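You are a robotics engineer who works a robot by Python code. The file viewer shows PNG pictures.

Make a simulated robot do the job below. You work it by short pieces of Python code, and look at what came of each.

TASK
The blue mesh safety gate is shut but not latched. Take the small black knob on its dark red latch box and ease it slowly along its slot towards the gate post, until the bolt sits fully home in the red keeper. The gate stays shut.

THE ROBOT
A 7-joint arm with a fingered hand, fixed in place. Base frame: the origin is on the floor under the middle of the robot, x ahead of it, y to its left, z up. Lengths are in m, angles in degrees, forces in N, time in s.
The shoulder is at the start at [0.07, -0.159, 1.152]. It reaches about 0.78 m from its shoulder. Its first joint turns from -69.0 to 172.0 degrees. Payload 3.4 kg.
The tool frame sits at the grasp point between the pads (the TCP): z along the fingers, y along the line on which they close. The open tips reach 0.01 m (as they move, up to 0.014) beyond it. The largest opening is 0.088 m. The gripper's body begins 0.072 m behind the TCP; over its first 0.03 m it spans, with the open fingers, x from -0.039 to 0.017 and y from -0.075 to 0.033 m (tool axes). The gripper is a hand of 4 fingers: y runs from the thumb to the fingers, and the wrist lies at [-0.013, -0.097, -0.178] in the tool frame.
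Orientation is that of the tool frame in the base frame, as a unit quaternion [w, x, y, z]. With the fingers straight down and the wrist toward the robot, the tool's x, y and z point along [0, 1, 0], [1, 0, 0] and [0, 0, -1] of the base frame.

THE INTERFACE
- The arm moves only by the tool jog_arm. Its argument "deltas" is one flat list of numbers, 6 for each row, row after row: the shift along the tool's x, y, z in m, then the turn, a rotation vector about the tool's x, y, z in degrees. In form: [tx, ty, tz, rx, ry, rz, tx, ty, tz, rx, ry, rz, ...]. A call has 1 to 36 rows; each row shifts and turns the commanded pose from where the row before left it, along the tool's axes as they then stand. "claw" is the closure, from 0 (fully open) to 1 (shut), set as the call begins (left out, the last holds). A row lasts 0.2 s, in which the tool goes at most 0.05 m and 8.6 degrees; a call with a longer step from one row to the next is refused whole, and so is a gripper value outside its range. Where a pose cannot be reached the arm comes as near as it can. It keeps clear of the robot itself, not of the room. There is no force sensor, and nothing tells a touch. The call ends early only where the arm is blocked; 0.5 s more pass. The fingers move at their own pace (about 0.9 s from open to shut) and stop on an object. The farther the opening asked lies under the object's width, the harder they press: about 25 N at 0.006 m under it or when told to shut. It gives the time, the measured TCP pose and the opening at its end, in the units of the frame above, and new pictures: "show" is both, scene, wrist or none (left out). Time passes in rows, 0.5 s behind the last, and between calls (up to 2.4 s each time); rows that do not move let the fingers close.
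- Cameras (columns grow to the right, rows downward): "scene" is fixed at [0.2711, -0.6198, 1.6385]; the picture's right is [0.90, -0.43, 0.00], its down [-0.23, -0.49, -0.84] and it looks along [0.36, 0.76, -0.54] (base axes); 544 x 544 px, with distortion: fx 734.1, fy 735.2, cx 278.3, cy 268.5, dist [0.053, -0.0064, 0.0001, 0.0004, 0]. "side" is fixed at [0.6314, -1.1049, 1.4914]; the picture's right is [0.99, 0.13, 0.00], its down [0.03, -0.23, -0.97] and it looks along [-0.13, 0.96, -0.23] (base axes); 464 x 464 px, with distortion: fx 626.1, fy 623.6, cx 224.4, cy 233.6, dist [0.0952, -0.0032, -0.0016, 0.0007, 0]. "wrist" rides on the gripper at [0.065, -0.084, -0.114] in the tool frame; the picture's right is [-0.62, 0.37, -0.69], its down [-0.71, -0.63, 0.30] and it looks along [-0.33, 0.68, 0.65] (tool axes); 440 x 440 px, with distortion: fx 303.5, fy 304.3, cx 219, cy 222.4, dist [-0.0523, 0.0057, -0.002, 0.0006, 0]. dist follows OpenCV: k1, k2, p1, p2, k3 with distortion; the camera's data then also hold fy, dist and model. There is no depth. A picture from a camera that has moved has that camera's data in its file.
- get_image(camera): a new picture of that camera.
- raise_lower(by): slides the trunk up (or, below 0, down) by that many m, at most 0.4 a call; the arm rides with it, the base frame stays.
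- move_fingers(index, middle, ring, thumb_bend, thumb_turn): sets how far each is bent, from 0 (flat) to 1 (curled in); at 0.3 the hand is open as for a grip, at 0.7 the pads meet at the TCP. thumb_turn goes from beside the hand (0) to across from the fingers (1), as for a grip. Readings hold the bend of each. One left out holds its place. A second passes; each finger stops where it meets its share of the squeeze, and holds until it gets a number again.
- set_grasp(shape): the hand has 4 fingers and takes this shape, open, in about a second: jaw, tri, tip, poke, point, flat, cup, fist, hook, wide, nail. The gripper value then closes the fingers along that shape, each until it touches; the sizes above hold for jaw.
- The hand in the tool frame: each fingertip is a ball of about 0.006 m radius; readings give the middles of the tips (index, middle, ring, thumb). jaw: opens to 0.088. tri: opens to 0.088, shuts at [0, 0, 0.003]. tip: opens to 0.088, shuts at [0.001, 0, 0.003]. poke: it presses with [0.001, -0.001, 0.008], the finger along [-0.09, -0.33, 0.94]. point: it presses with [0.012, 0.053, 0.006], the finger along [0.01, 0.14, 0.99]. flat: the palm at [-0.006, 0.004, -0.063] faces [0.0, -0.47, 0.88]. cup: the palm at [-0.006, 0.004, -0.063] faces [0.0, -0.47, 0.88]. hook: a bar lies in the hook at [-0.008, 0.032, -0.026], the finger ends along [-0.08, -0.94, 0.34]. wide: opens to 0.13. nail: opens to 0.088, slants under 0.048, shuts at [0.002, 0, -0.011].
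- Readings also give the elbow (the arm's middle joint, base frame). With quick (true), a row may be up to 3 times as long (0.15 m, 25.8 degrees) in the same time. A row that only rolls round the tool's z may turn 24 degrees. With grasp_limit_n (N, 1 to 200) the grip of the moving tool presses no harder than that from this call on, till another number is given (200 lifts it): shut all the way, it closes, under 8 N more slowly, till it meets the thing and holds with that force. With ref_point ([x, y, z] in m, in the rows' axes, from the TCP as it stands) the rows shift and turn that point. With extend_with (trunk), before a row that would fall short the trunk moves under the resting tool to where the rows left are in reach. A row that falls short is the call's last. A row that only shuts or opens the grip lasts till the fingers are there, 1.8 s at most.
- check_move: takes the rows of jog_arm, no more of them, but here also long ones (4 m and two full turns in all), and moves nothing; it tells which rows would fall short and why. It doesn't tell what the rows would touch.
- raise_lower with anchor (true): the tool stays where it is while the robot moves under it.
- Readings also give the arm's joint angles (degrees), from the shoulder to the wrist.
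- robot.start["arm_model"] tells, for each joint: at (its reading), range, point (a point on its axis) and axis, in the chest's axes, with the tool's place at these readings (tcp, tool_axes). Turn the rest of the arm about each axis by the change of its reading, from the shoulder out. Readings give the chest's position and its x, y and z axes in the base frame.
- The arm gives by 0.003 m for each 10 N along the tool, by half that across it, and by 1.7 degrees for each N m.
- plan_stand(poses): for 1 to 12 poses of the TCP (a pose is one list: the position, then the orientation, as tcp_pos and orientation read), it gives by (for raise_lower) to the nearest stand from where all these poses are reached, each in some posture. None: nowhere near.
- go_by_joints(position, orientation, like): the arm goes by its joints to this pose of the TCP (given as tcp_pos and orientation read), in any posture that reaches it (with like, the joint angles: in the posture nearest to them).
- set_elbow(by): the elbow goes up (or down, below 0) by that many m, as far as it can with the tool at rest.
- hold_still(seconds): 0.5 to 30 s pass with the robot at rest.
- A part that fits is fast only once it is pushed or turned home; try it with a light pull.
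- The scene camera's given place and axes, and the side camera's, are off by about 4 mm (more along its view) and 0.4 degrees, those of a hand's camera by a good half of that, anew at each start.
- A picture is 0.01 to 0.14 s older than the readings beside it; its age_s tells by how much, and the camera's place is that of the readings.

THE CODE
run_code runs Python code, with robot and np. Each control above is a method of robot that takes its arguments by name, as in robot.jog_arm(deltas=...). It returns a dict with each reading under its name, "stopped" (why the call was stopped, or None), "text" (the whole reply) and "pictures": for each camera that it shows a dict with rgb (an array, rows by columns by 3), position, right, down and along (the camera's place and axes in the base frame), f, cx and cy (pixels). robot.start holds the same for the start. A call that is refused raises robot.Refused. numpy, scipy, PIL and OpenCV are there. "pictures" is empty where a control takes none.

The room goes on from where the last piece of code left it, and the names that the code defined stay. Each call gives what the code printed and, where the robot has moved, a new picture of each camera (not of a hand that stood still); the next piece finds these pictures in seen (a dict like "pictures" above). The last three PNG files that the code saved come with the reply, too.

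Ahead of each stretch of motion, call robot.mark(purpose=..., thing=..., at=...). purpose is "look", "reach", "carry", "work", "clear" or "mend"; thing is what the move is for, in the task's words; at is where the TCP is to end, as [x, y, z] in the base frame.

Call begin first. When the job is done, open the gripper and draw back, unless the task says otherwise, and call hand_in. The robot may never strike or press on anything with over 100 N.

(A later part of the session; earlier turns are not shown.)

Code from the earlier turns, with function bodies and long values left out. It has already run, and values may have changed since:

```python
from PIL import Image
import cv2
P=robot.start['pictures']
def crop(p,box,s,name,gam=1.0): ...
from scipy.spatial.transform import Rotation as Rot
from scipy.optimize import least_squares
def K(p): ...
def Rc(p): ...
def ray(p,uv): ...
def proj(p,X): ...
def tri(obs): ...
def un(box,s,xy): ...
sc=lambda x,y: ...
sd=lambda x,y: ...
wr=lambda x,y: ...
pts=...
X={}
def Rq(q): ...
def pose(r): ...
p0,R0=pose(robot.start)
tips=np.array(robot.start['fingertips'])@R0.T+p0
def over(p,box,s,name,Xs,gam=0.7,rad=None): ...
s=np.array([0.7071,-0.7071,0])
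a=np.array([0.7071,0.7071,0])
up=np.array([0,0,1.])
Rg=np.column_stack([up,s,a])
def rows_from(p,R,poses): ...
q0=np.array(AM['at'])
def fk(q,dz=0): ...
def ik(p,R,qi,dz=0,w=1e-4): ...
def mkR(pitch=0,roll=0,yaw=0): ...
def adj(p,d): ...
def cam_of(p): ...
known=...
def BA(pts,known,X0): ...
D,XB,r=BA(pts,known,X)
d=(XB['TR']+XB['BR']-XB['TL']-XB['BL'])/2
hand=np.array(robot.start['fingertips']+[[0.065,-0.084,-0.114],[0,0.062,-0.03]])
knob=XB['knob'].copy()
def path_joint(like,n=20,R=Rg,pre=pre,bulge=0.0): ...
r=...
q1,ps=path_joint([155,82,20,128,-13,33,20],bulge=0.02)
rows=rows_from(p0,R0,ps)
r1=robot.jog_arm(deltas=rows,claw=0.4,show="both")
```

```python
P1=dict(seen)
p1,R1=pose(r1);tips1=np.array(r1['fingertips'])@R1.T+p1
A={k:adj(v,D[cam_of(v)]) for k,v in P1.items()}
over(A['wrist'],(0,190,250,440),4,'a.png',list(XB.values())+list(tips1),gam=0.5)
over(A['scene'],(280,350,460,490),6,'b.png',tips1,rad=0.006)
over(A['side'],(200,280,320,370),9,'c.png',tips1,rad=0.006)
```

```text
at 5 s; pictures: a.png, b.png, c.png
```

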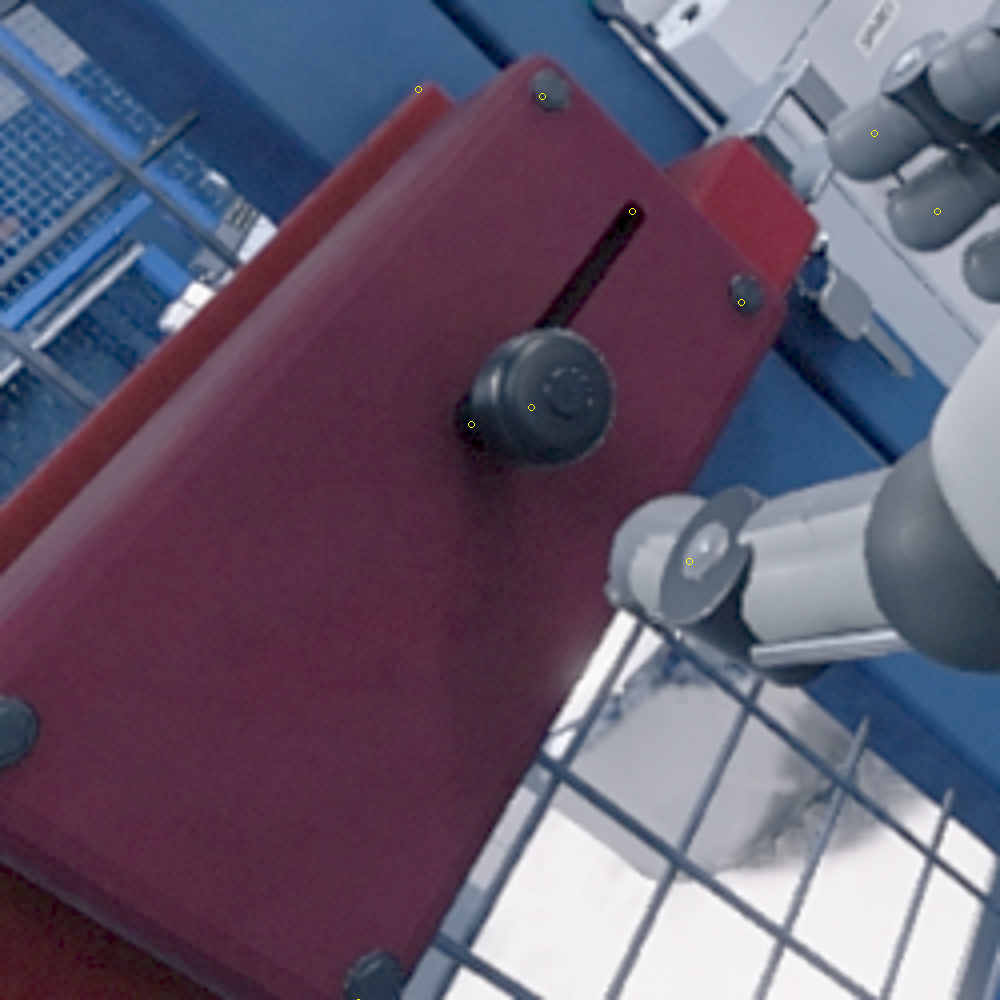

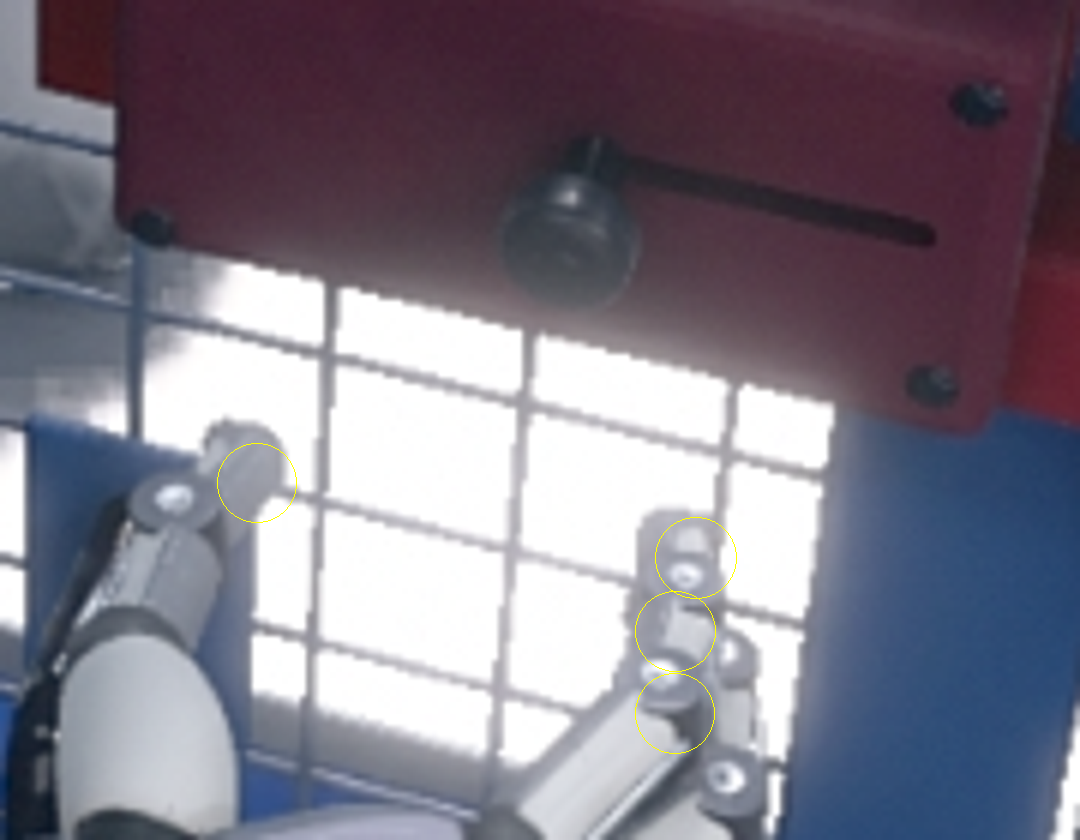

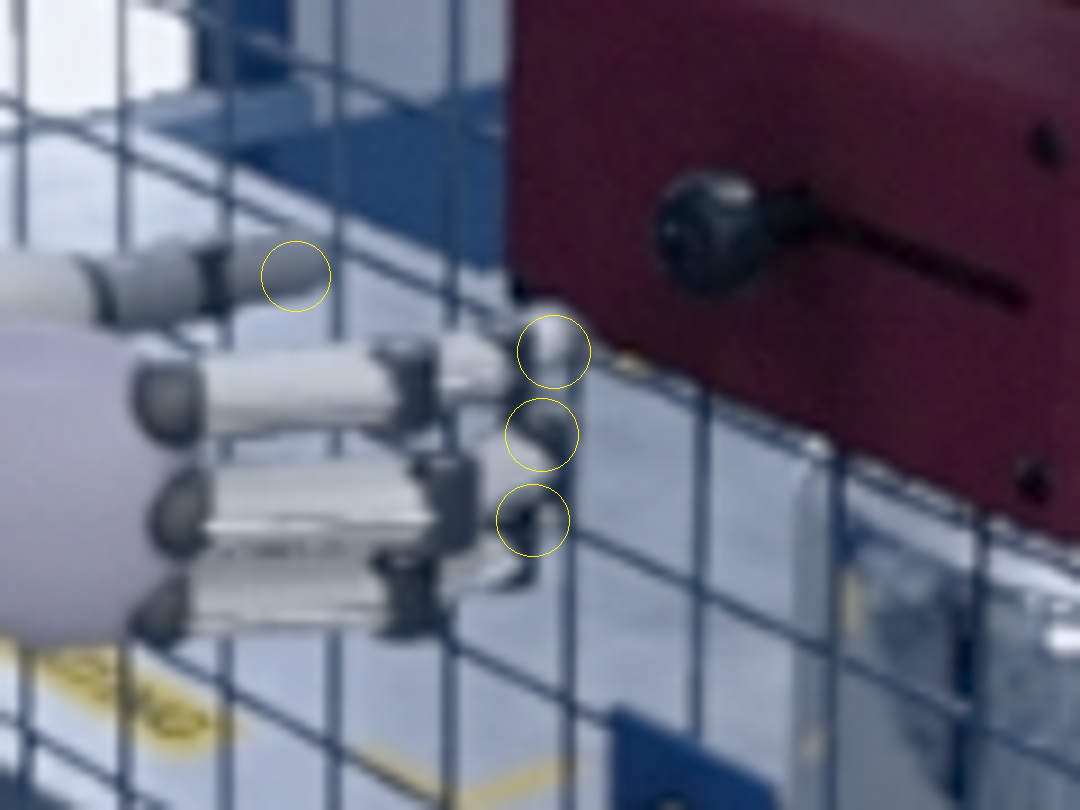

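```python
w1=lambda x,y:(P1['wrist'],un((0,190),4,(x,y)))
pts2={k:list(v) for k,v in pts.items()}
pts2['TR'].append(w1(550,90));pts2['BR'].append(w1(746,294));pts2['BL'].append(w1(375,979));pts2['TL'].append(w1(2,732))
pts2['knob'].append(w1(542,397));pts2['slotend'].append(w1(638,205));pts2['plateTR'].append(w1(430,83))
known2=known+[(tips1[3],P1['scene'],un((280,350),6,(243,461))),(tips1[0],P1['scene'],un((280,350),6,(680,548))),
 (tips1[3],P1['side'],un((200,280),9,(296,266))),(tips1[0],P1['side'],un((200,280),9,(550,340))),
 (tips1[0],P1['wrist'],un((0,190),4,(868,140))),(tips1[1],P1['wrist'],un((0,190),4,(928,212))),(tips1[3],P1['wrist'],un((0,190),4,(675,558)))]
D2,XB2,r=BA(pts2,known2,XB)
print(D2,r.cost)
for k,v in XB2.items(): print(k,v,'s,a',round(v@s,4),round(v@a,4),'tool',R1.T@(v-p1))
d=(XB2['TR']+XB2['BR']-XB2['TL']-XB2['BL'])/2;print(d,np.degrees(np.arctan2(d[1],d[0])))
print('hand-centre s,z',((tips1[0]+tips1[1])/4+tips1[3]/2)@s,((tips1[0]+tips1[1])/4+tips1[3]/2)[2])
w=adj(P1['wrist'],D2[2]);print('dia',140/4/303.5*np.linalg.norm(XB2['knob']-w['position'])*np.cos(np.radians(20))**1.5)
```

```text
[[ 0.0009 -0.0014  0.0001 -0.0048 -0.0054  0.0003]
 [ 0.0005  0.0003 -0.0061 -0.0004 -0.0002  0.0003]
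 [ 0.0018  0.0021 -0.0003  0.0057 -0.0022  0.0008]] 15.529483543937182
TL [ 0.5547 -0.1011  1.1819] s,a 0.4637 0.3207 tool [ 0.028  -0.0743  0.0902]
TR [ 0.6506 -0.1967  1.1837] s,a 0.5992 0.321 tool [0.0293 0.0612 0.0905]
BL [ 0.5543 -0.1004  1.1166] s,a 0.4629 0.321 tool [-0.0373 -0.0753  0.0901]
BR [ 0.6502 -0.1964  1.1229] s,a 0.5986 0.3209 tool [-0.0314  0.0604  0.0901]
knob [ 0.5942 -0.169   1.1544] s,a 0.5397 0.3007 tool [0.0003 0.0016 0.07  ]
stem [ 0.6079 -0.1548  1.1548] s,a 0.5393 0.3204 tool [0.0006 0.0012 0.0897]
slotend [ 0.6485 -0.1936  1.1542] s,a 0.5955 0.3217 tool [-0.0001  0.0574  0.091 ]
plateTL [ 0.5623 -0.0396  1.1975] s,a 0.4256 0.3696 tool [ 0.0435 -0.1124  0.1392]
plateTR [ 0.6927 -0.1709  1.198 ] s,a 0.6106 0.369 tool [0.0434 0.0727 0.1385]
[ 0.0959 -0.0958  0.0041] -44.973026105407605
hand-centre s,z 0.5376831273422535 1.152214133498204
dia 0.022269250751042018
at 5 s; pictures: none, as the robot has not moved
```

```python
knob=XB2['knob'].copy()
g=knob-0.002*a+0.0015*up
def ease(n):
    u=np.linspace(0,1,n+1)[1:]; return 0.35*u+0.65*(3*u*u-2*u**3)
rows=rows_from(p1,R1,[(p1+(g-p1)*t,R1) for t in ease(7)])
print(robot.check_move(deltas=rows+[0,0.058,0,0,0,0,0,0,-0.08,0,0,0])['text'])
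robot.mark(purpose="reach",thing="small black knob on the latch box",at=[float(x) for x in g])
r2=robot.jog_arm(deltas=rows)
print(r2['text'])
if r2['stopped'] is None and np.linalg.norm(np.array(r2['tcp_pos'])-g)<0.003:
    r3=robot.jog_arm(deltas=[0]*6,claw=1.0,show="both")
    print(r3['text'])
```

```text
every row is in reach
fingertips at the last pose, as now bent (base frame): [[0.603, -0.288, 1.162], [0.601, -0.287, 1.148], [0.6, -0.29, 1.134], [0.555, -0.242, 1.157]]
clock: 7.3
tcp_pos: [0.5926, -0.17, 1.1585]
orientation: [-0.27, 0.651, 0.271, 0.655]
opening: 0.0529
shape: jaw
bend: [0.46, 0.46, 0.46, 0.46, 0.99]
fingertips: [[0.0052, 0.0334, 0.0041], [-0.0096, 0.0317, 0.0032], [-0.0232, 0.0333, 0.0], [-0.0008, -0.0334, 0.003]]
joint angles: [142.8, 58.1, 25.8, 120.3, -15.6, 43.2, 39.1]
elbow: [0.1875, -0.3908, 1.2621]
joints allow a turn about the tool's z of: [210.0, -330.0]
trunk travel left (down, up): [-0.775, 0.065]
chest position: [0.0005, -0.0015, 1.153]
chest axes: [[1.0, 0.0, -0.0005], [0.0, 1.0, 0.0014], [0.0005, -0.0014, 1.0]]
clock: 10.0
tcp_pos: [0.591, -0.1663, 1.162]
orientation: [-0.27, 0.651, 0.271, 0.655]
opening: 0.0079
shape: jaw
bend: [0.71, 0.67, 0.7, 0.67, 1.0]
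fingertips: [[0.0056, 0.0032, 0.0022], [-0.0088, 0.0118, 0.0022], [-0.0229, 0.0047, 0.0016], [0.003, -0.0029, 0.0001]]
joint angles: [143.3, 57.9, 25.8, 120.4, -15.0, 43.1, 38.8]
elbow: [0.1854, -0.3891, 1.2665]
joints allow a turn about the tool's z of: [210.0, -330.0]
trunk travel left (down, up): [-0.775, 0.065]
chest position: [-0.0007, -0.0007, 1.1537]
chest axes: [[1.0, 0.0, 0.0007], [0.0, 1.0, 0.0006], [-0.0007, -0.0006, 1.0]]
at 10 s; pictures: scene, wrist, side
```

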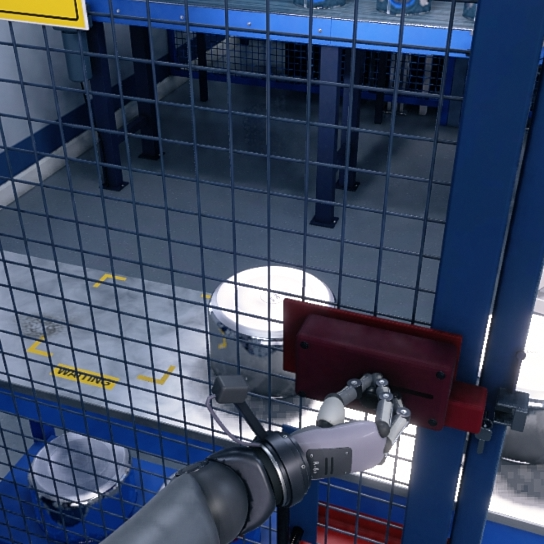

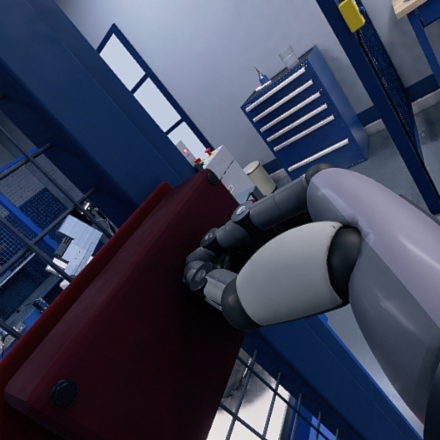

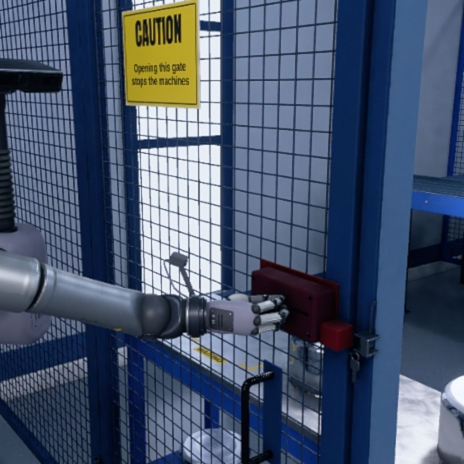

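```python
P2=dict(seen)
p3,R3=pose(r3);tips3=np.array(r3['fingertips'])@R3.T+p3
A={k:adj(v,D2[cam_of(v)]) for k,v in P2.items()}
over(A['wrist'],(130,200,290,340),7,'a.png',[XB2['knob']]+list(tips3),gam=0.5)
over(A['scene'],(274,280,544,480),4,'b.png',list(XB2.values()),gam=0.6)
over(A['side'],(240,245,400,405),6,'c.png',list(XB2.values()),gam=0.6)
```

```text
at 10 s; pictures: a.png, b.png, c.png
```

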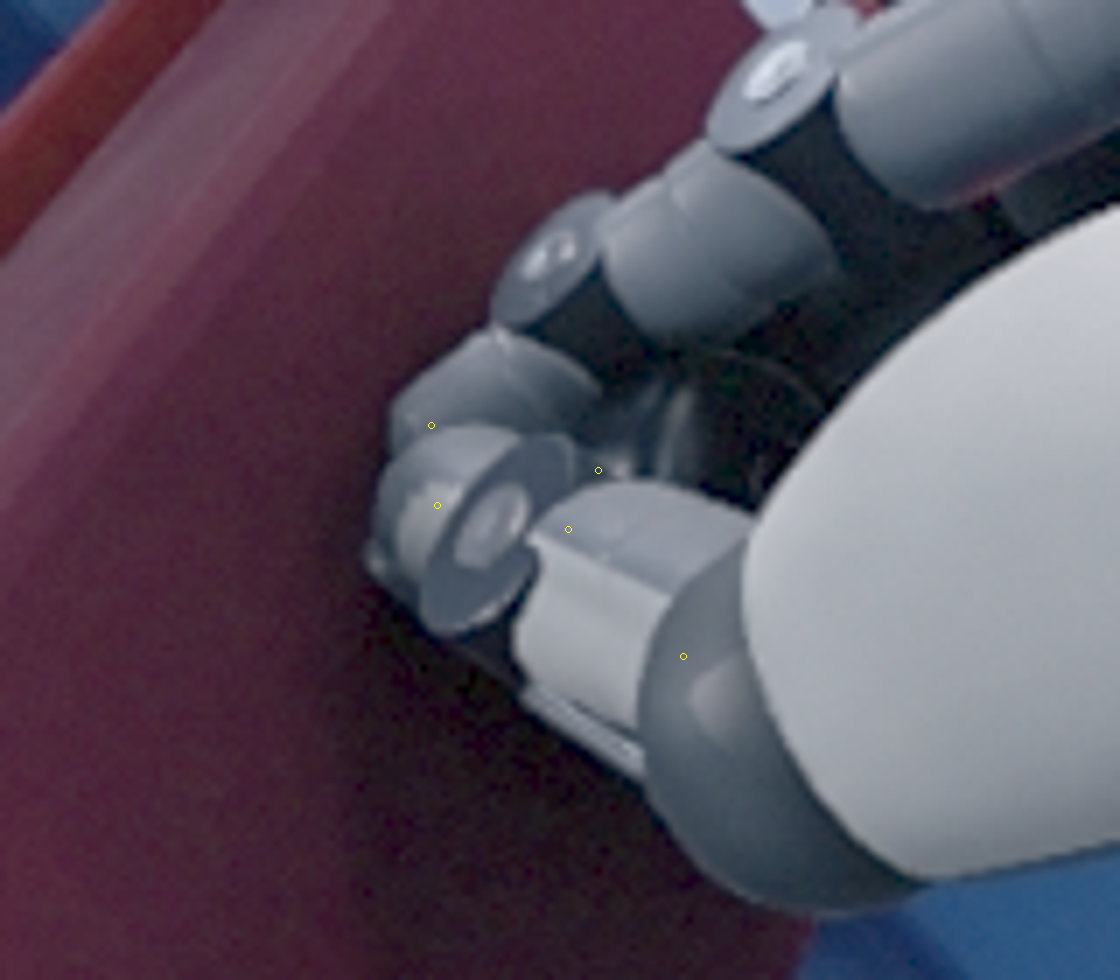

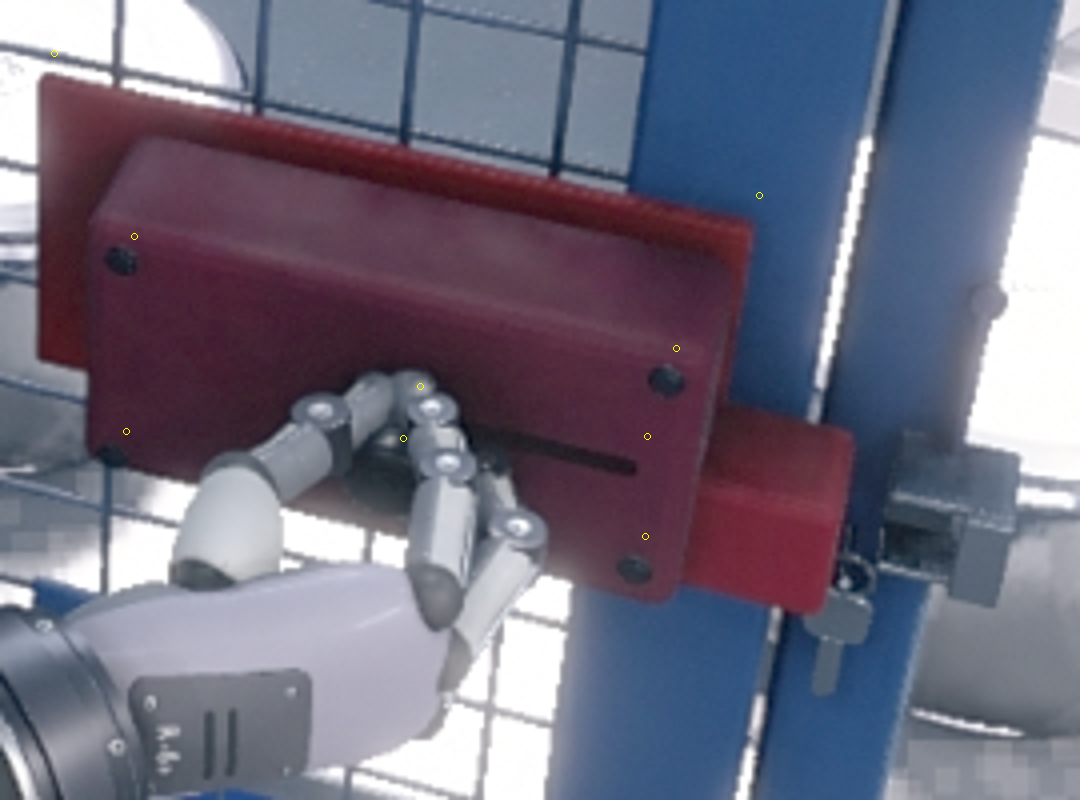

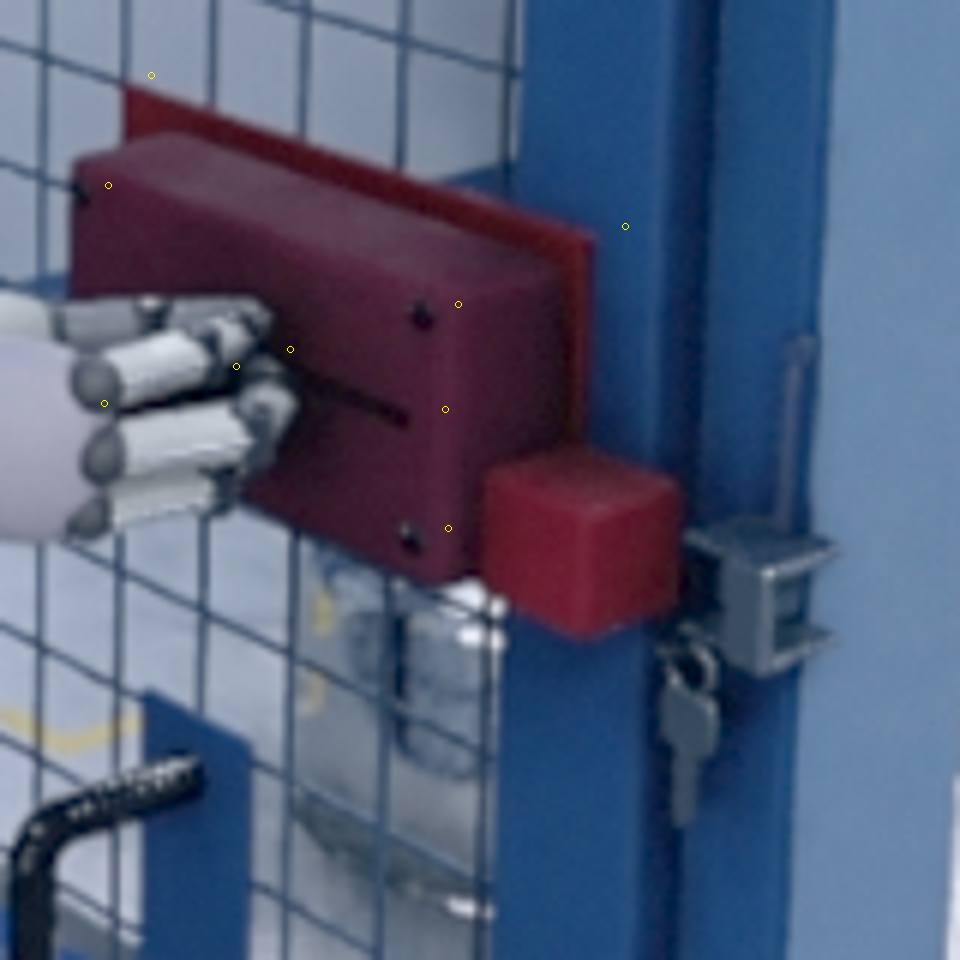

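```python
def gate_shift(Pn,verbose=True):
    # template-match box features against the start pictures, solve for shift along a
    out={}
    for cam,names,h in (('scene',['TR','BR','plateTR','TL'],7),('side',['TR','BR','plateTR'],5)):
        c=adj(P[cam],D2[cam_of(P[cam])])
        g0=cv2.resize(P[cam]['rgb'].astype(np.float32),None,fx=4,fy=4,interpolation=cv2.INTER_CUBIC)
        g1=cv2.resize(Pn[cam]['rgb'].astype(np.float32),None,fx=4,fy=4,interpolation=cv2.INTER_CUBIC)
        for n in names:
            u=proj(c,XB2[n])[0];U=np.round((u+.5)*4).astype(int);H=h*4;S=48
            T=g0[U[1]-H:U[1]+H,U[0]-H:U[0]+H];W=g1[U[1]-H-S:U[1]+H+S,U[0]-H-S:U[0]+H+S]
            m=cv2.matchTemplate(W,T,cv2.TM_CCOEFF_NORMED);_,mx,_,loc=cv2.minMaxLoc(m)
            du=(np.array(loc)-S)/4;J=(proj(c,XB2[n]-0.01*a)[0]-u)/0.01
            out[cam,n]=(du@J/(J@J),mx,du)
            if verbose: print(cam,n,'out by %.4f'%out[cam,n][0],'score %.2f'%mx,du)
    return out
gate_shift(P2);
print('tips a',tips3@a,'s',tips3@s,'z',tips3[:,2])
crop(P2['scene'],(330,350,430,430),10,'a.png',0.5)
```

```text
scene TR out by 0.0122 score 0.94 [-2.5   7.75]
scene BR out by 0.0123 score 0.94 [-3.  8.]
scene plateTR out by 0.0121 score 0.99 [-1.75  7.  ]
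scene TL out by 0.0111 score 0.95 [-3.75  6.25]
side TR out by 0.0123 score 0.95 [-5.75  1.75]
side BR out by -0.0183 score 0.71 [11.75  7.25]
side plateTR out by 0.0123 score 0.99 [-5.5  1.5]
tips a [0.3025 0.3025 0.302  0.3004] s [0.5387 0.5473 0.5403 0.5326] z [1.1676 1.1533 1.1391 1.165 ]
at 10 s; pictures: a.png
```

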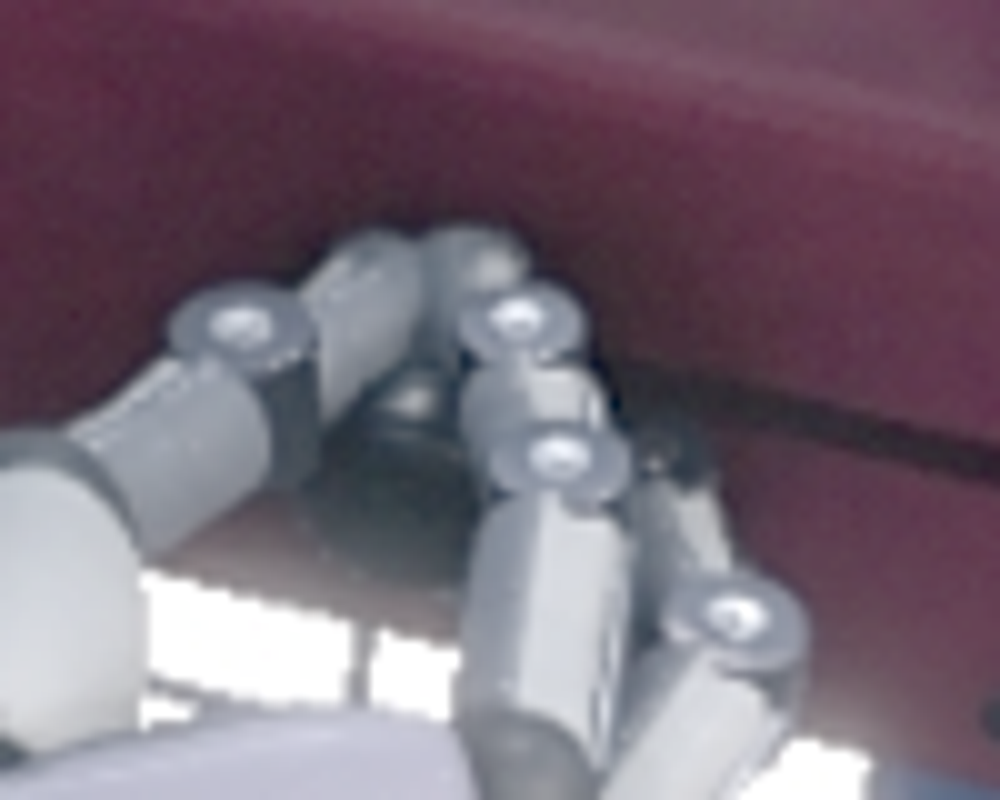

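```python
robot.mark(purpose="mend",thing="blue mesh safety gate, back to shut",at=[float(x) for x in p3+0.012*a])
rows=[]
for d_ in np.diff(np.r_[0,ease(5)])*0.012: rows+=[0,0,float(d_),0,0,0]
r4=robot.jog_arm(deltas=rows,show="both")
print(r4['text'])
P3={k:robot.get_image(camera=k)['pictures'][k] for k in ('scene','side','wrist')}
gate_shift(P3);
crop(P3['scene'],(274,280,544,480),4,'a.png',0.6)
crop(P3['side'],(240,245,400,405),6,'b.png',0.6)
```

```text
clock: 11.5
tcp_pos: [0.6, -0.1593, 1.1633]
orientation: [-0.269, 0.651, 0.27, 0.657]
opening: 0.0058
shape: jaw
bend: [0.71, 0.66, 0.71, 0.68, 1.0]
fingertips: [[0.0046, 0.0034, 0.0018], [-0.0099, 0.0112, 0.003], [-0.0236, 0.0027, 0.0007], [0.003, -0.0029, 0.0001]]
joint angles: [141.0, 55.2, 27.5, 118.7, -14.4, 44.1, 40.0]
elbow: [0.1938, -0.3795, 1.2695]
joints allow a turn about the tool's z of: [210.0, -330.0]
trunk travel left (down, up): [-0.775, 0.065]
chest position: [-0.001, -0.0011, 1.1537]
chest axes: [[1.0, -0.0001, 0.0011], [0.0, 1.0, 0.0009], [-0.0011, -0.0009, 1.0]]
scene TR out by 0.0000 score 0.98 [0. 0.]
scene BR out by 0.0001 score 0.96 [-0.25  0.  ]
scene plateTR out by 0.0000 score 1.00 [0. 0.]
scene TL out by 0.0003 score 0.97 [0.   0.25]
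side TR out by 0.0000 score 0.98 [0. 0.]
side BR out by 0.0000 score 0.98 [0. 0.]
side plateTR out by 0.0000 score 1.00 [0. 0.]
at 11 s; pictures: scene, wrist, side, a.png, b.png
```

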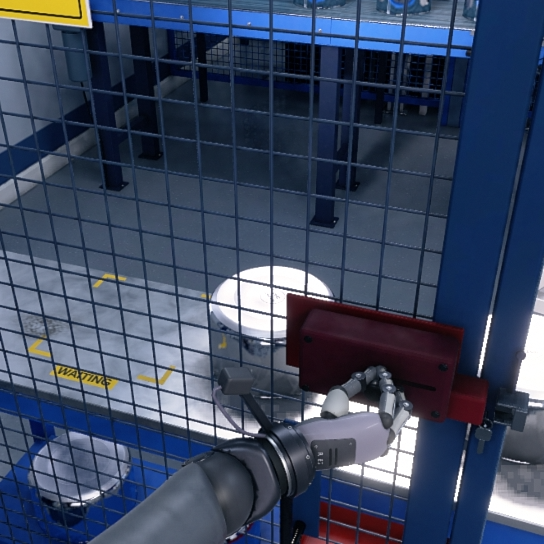

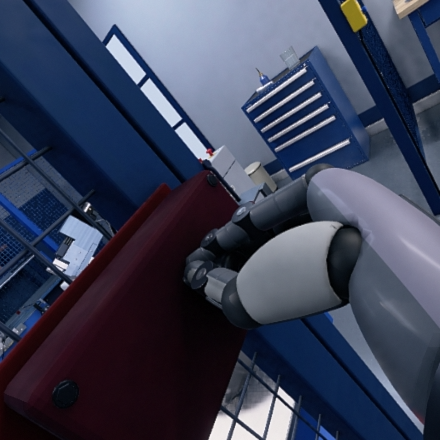

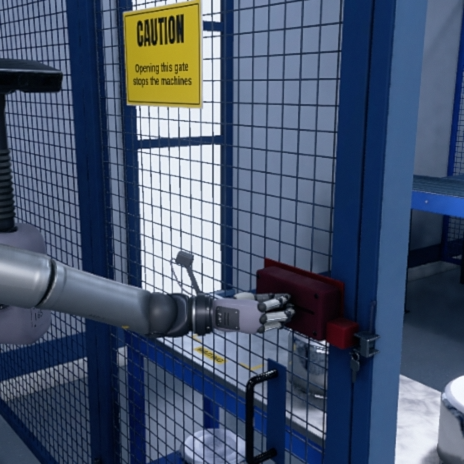

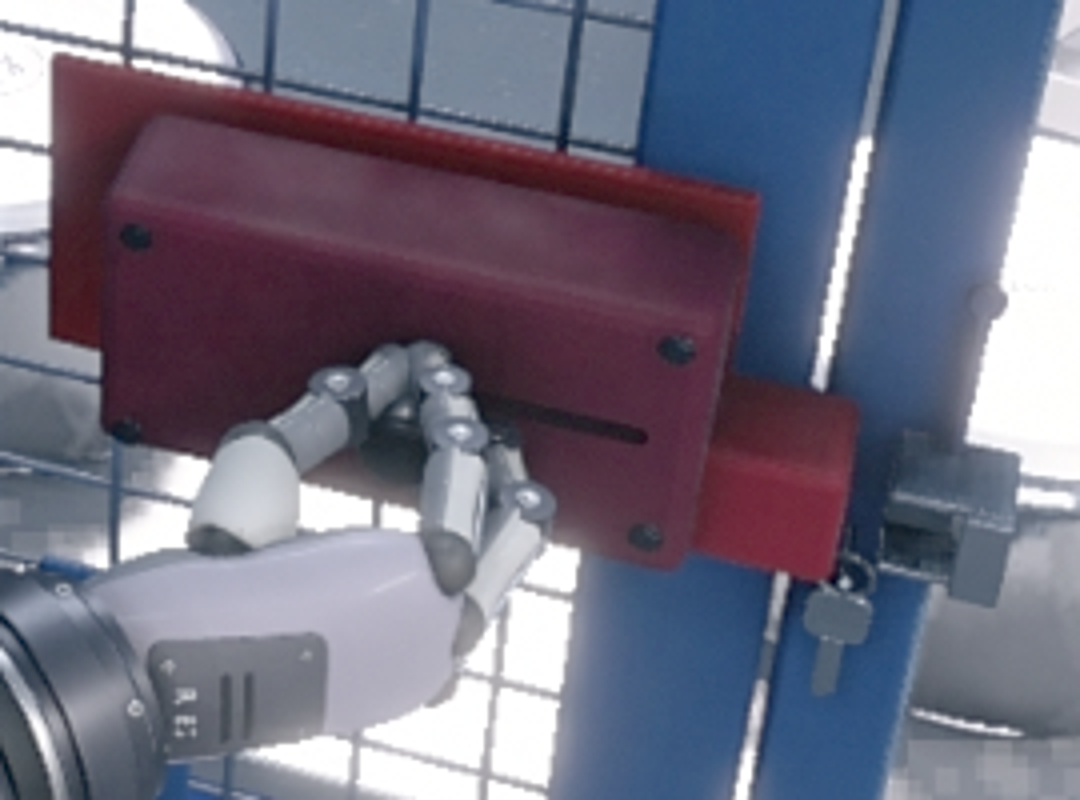

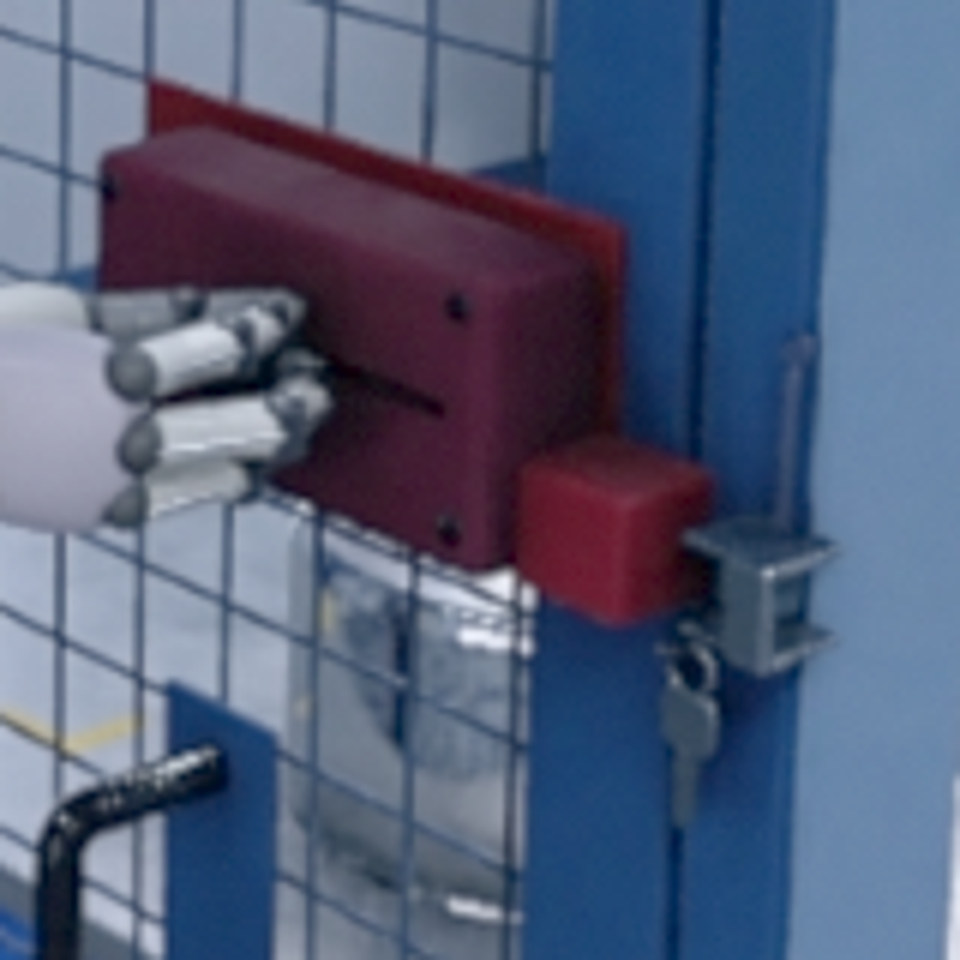

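```python
p4,R4=pose(r4)
robot.mark(purpose="work",thing="small black knob, along its slot towards the gate post",at=[float(x) for x in p4+0.055*s])
steps=np.r_[0.0007,0.0014,np.full(23,0.002),0.0012,0.0007]
dvec=Rg.T@s
rows=[]
for d_ in steps: rows+=[float(x) for x in dvec*d_]+[0,0,0]
r5=robot.jog_arm(deltas=rows,show="both")
print(steps.sum(),r5['text'])
p5,R5=pose(r5);print('moved s,a,z',(p5-p4)@s,(p5-p4)@a,(p5-p4)[2])
P4={k:robot.get_image(camera=k)['pictures'][k] for k in ('scene','side','wrist')}
gate_shift(P4);
crop(P4['scene'],(364,320,544,470),6,'a.png',0.6)
crop(P4['side'],(270,280,390,380),9,'b.png',0.6)
crop(P4['wrist'],(100,170,320,390),5,'c.png',0.5)
```

```text
0.05 clock: 17.1
tcp_pos: [0.6334, -0.1955, 1.1624]
orientation: [-0.269, 0.651, 0.27, 0.656]
opening: 0.0032
shape: jaw
bend: [0.71, 0.65, 0.71, 0.68, 1.0]
fingertips: [[0.0063, 0.0028, 0.003], [-0.008, 0.0111, 0.0027], [-0.023, 0.0008, 0.0007], [0.003, -0.0029, 0.0001]]
joint angles: [136.7, 55.9, 29.7, 108.2, -20.1, 36.0, 44.7]
elbow: [0.2041, -0.3847, 1.2593]
joints allow a turn about the tool's z of: [190.0, -340.0]
trunk travel left (down, up): [-0.775, 0.065]
chest position: [-0.0017, 0.0003, 1.1537]
chest axes: [[1.0, 0.0, 0.0019], [0.0, 1.0, 0.0003], [-0.0019, -0.0003, 1.0]]
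moved s,a,z 0.04921415999999999 -0.001979880000000017 -0.0008999999999999009
scene TR out by 0.0004 score 0.88 [0.   0.25]
scene BR out by 0.0152 score 0.50 [-11.5   8. ]
scene plateTR out by 0.0000 score 1.00 [0. 0.]
scene TL out by 0.0003 score 0.97 [0.   0.25]
side TR out by 0.0006 score 0.88 [-0.25  0.25]
side BR out by 0.0002 score 0.82 [0.   0.25]
side plateTR out by 0.0000 score 1.00 [0. 0.]
at 17 s; pictures: scene, wrist, side, a.png, b.png, c.png
```

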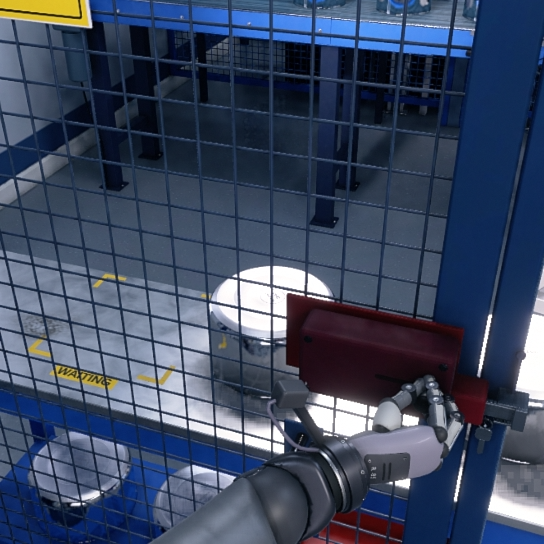

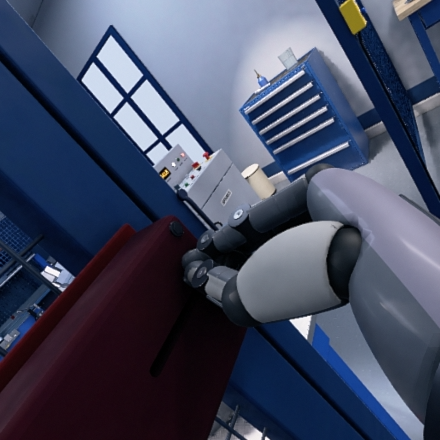

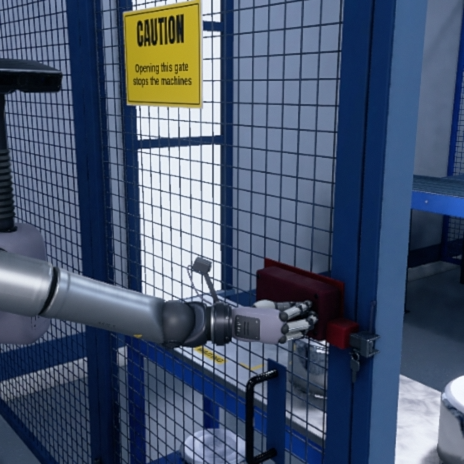

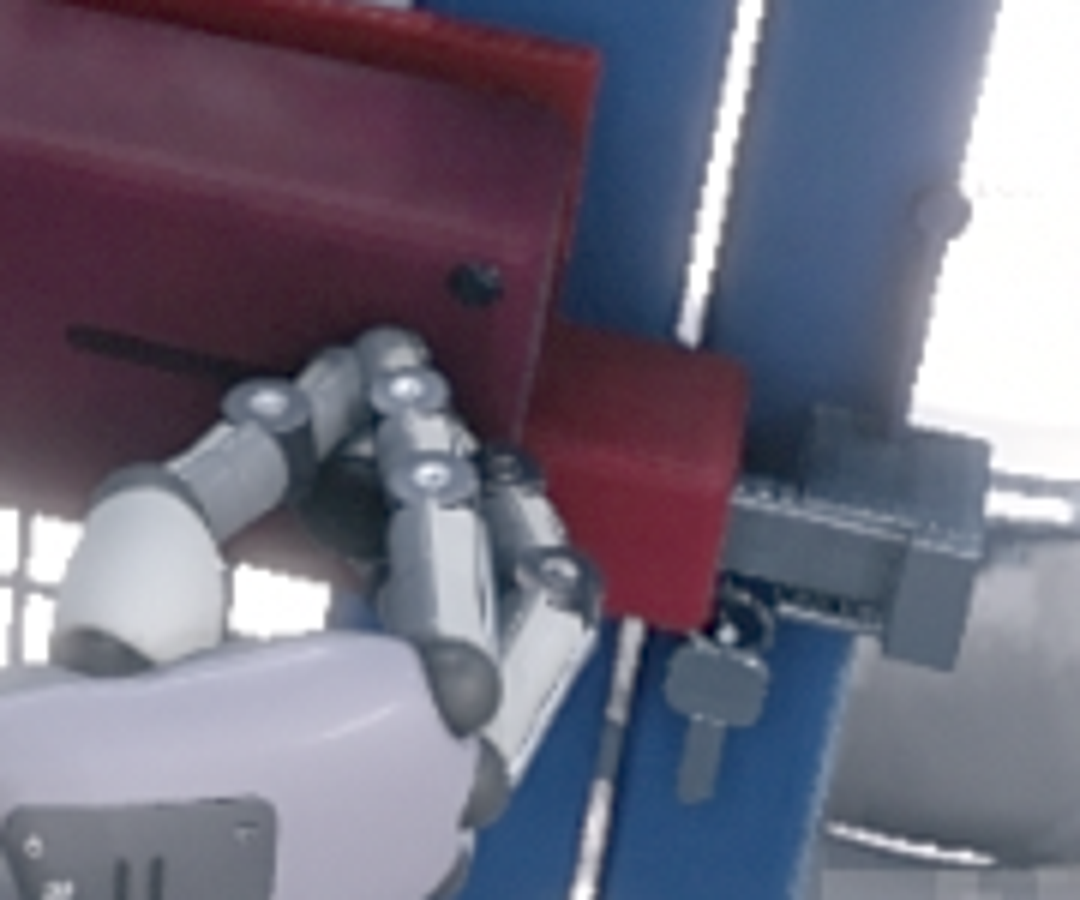

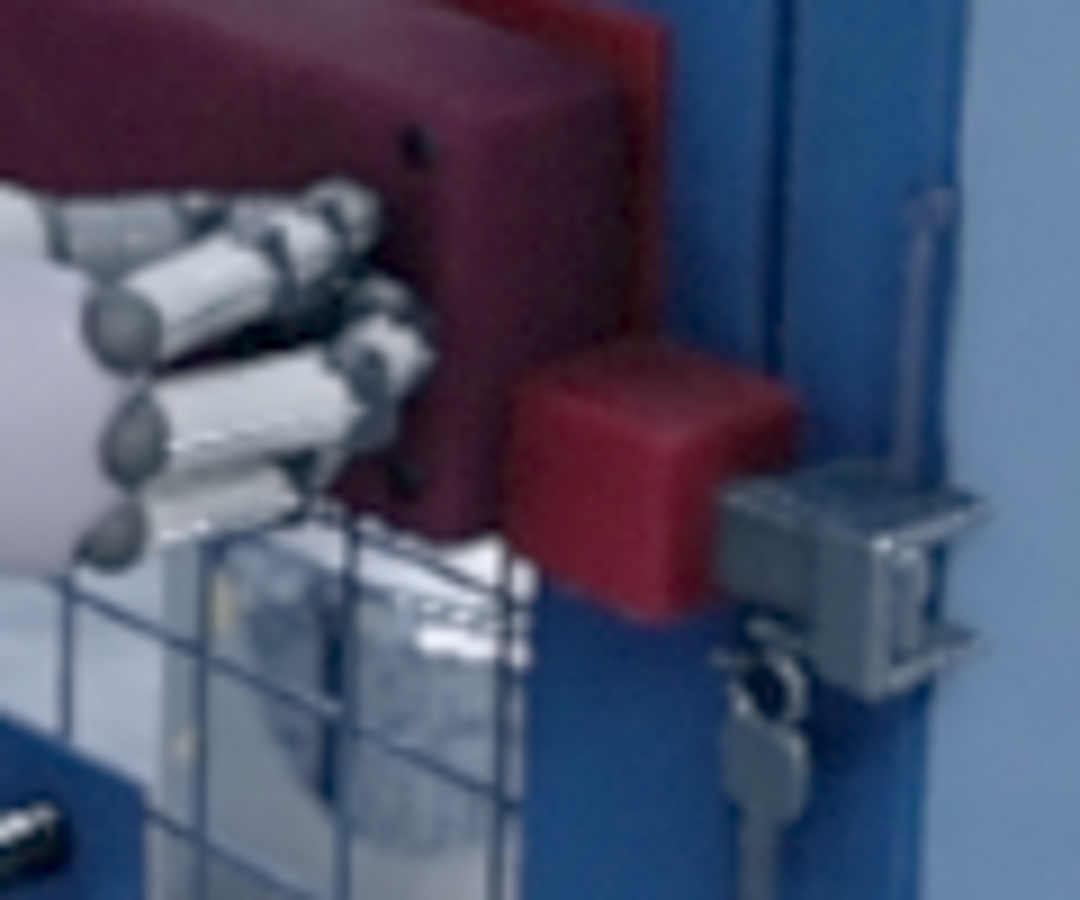

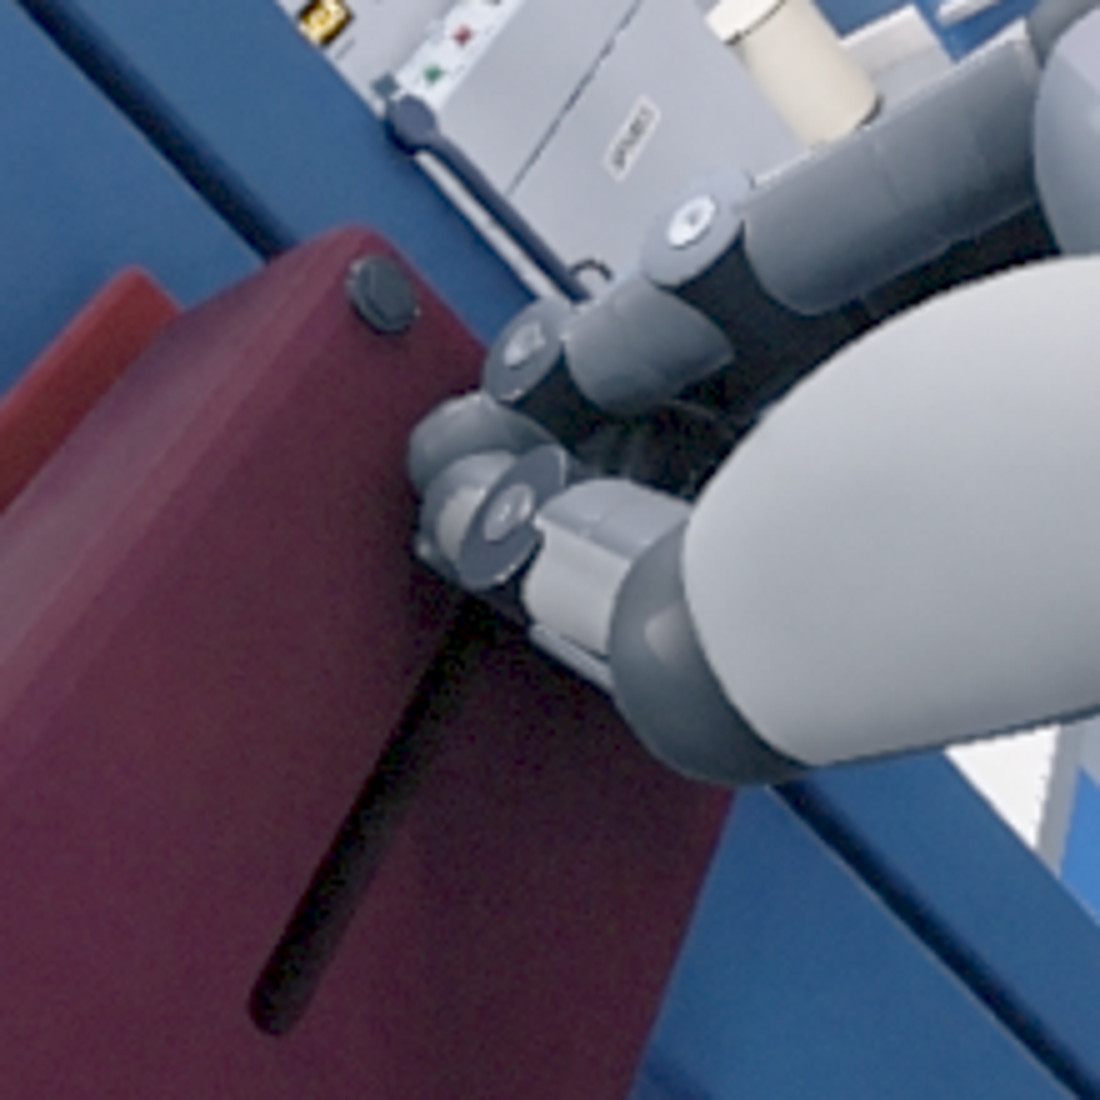

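```python
def onplane(p,uv,aa):
    o,d=ray(adj(p,D2[cam_of(p)]),uv);t=(aa-o@a)/(d@a);x=o+t*d;return np.array([x@s,x[2]])
print('slot left',onplane(P4['scene'],un((364,320),6,(66,335)),0.3215),onplane(P4['wrist'],un((100,170),5,(268,1034)),0.3215))
print('slot right',onplane(P['scene'],un((274,280),4,(649,437)),0.3215),onplane(P1['wrist'],un((0,190),4,(640,203)),0.3215))
print('knob left edge start',onplane(P['scene'],un((274,280),4,(359,436)),0.3007),'now',onplane(P4['scene'],un((364,320),6,(296,503)),0.3007))
ims=[]
for Pn,box in ((P,(350,360,410,410)),(P3,(350,360,410,410)),(P4,(399,370,459,420))):
    a_=(255*(Pn['scene']['rgb']/255.)**0.45).astype(np.uint8)
    ims.append(np.array(Image.fromarray(a_).crop(box).resize((600,500),Image.BICUBIC)))
Image.fromarray(np.hstack(ims)).save('a.png')
```

```text
slot left [0.5349 1.1536] [0.535  1.1522]
slot right [0.5959 1.1543] [0.5959 1.1543]
knob left edge start [0.5286 1.1516] now [0.5779 1.1477]
at 17 s; pictures: a.png
```

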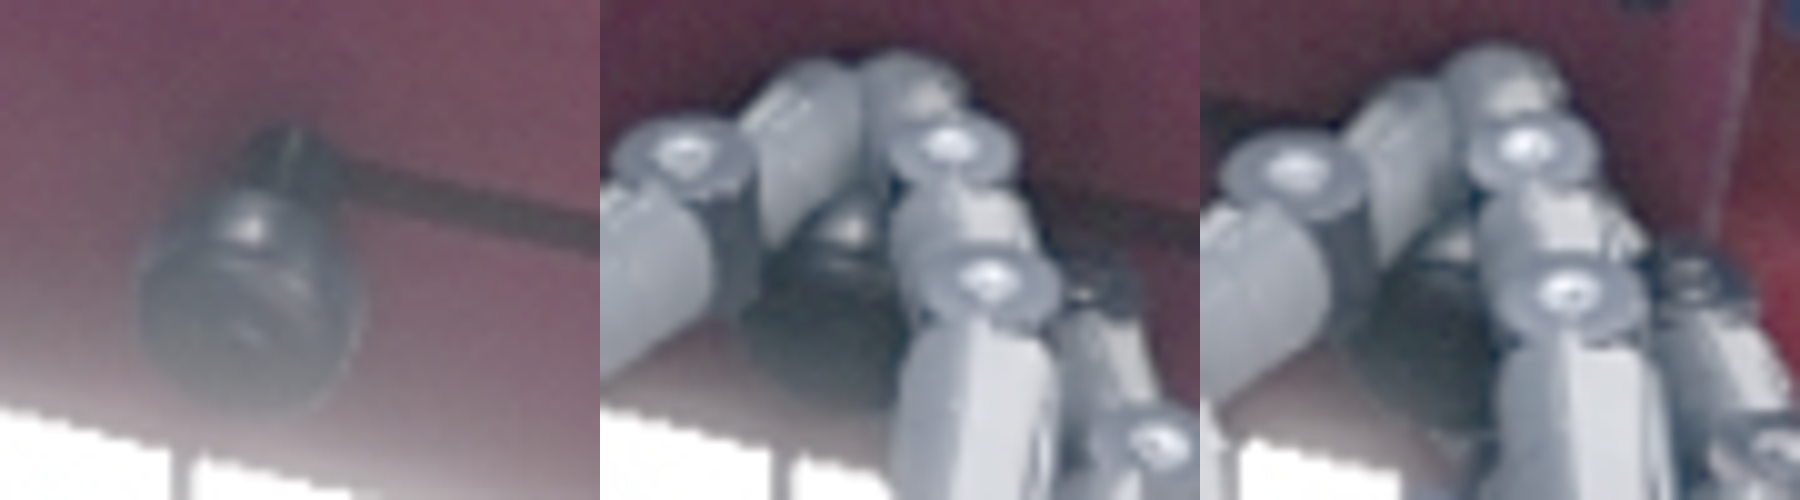

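```python
robot.mark(purpose="work",thing="small black knob, until the bolt is fully home",at=[float(x) for x in p5+0.004*s])
rows=[]
for d_ in [0.001,0.0012,0.0012,0.0012,0.0009]: rows+=[float(x) for x in dvec*d_]+[0,0,0]
r6=robot.jog_arm(deltas=rows,show="both")
print(r6['text'])
p6,R6=pose(r6);print('moved s,a,z',(p6-p5)@s,(p6-p5)@a,(p6-p5)[2])
P5={k:robot.get_image(camera=k)['pictures'][k] for k in ('scene','side','wrist')}
def side_by_side(Ps,cam,box,sc_,name,gam=0.5):
    ims=[]
    for Pn in Ps:
        a_=(255*(Pn[cam]['rgb']/255.)**gam).astype(np.uint8)
        im=Image.fromarray(a_).crop(box);ims.append(np.array(im.resize((im.width*sc_,im.height*sc_),Image.BICUBIC)))
    Image.fromarray(np.hstack(ims)).save(name)
side_by_side([P4,P5],'scene',(395,365,540,440),6,'a.png')
side_by_side([P,P4,P5],'side',(340,318,390,368),12,'b.png')
side_by_side([P4,P5],'wrist',(130,200,270,390),5,'c.png')
```

```text
clock: 18.3
tcp_pos: [0.6347, -0.1962, 1.1623]
orientation: [-0.269, 0.652, 0.271, 0.655]
opening: 0.0032
shape: jaw
bend: [0.71, 0.65, 0.71, 0.68, 1.0]
fingertips: [[0.0074, 0.0015, 0.0027], [-0.008, 0.0111, 0.0027], [-0.023, 0.0008, 0.0007], [0.003, -0.0029, 0.0001]]
joint angles: [136.2, 56.0, 30.0, 107.1, -20.8, 35.0, 45.3]
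elbow: [0.2024, -0.3798, 1.2595]
joints allow a turn about the tool's z of: [180.0, -340.0]
trunk travel left (down, up): [-0.775, 0.065]
chest position: [-0.0026, 0.0004, 1.153]
chest axes: [[1.0, 0.0001, 0.0025], [-0.0001, 1.0, -0.0002], [-0.0025, 0.0002, 1.0]]
moved s,a,z 0.00141420000000006 0.0004242600000000513 -9.999999999998899e-05
at 18 s; pictures: scene, wrist, side, a.png, b.png, c.png
```

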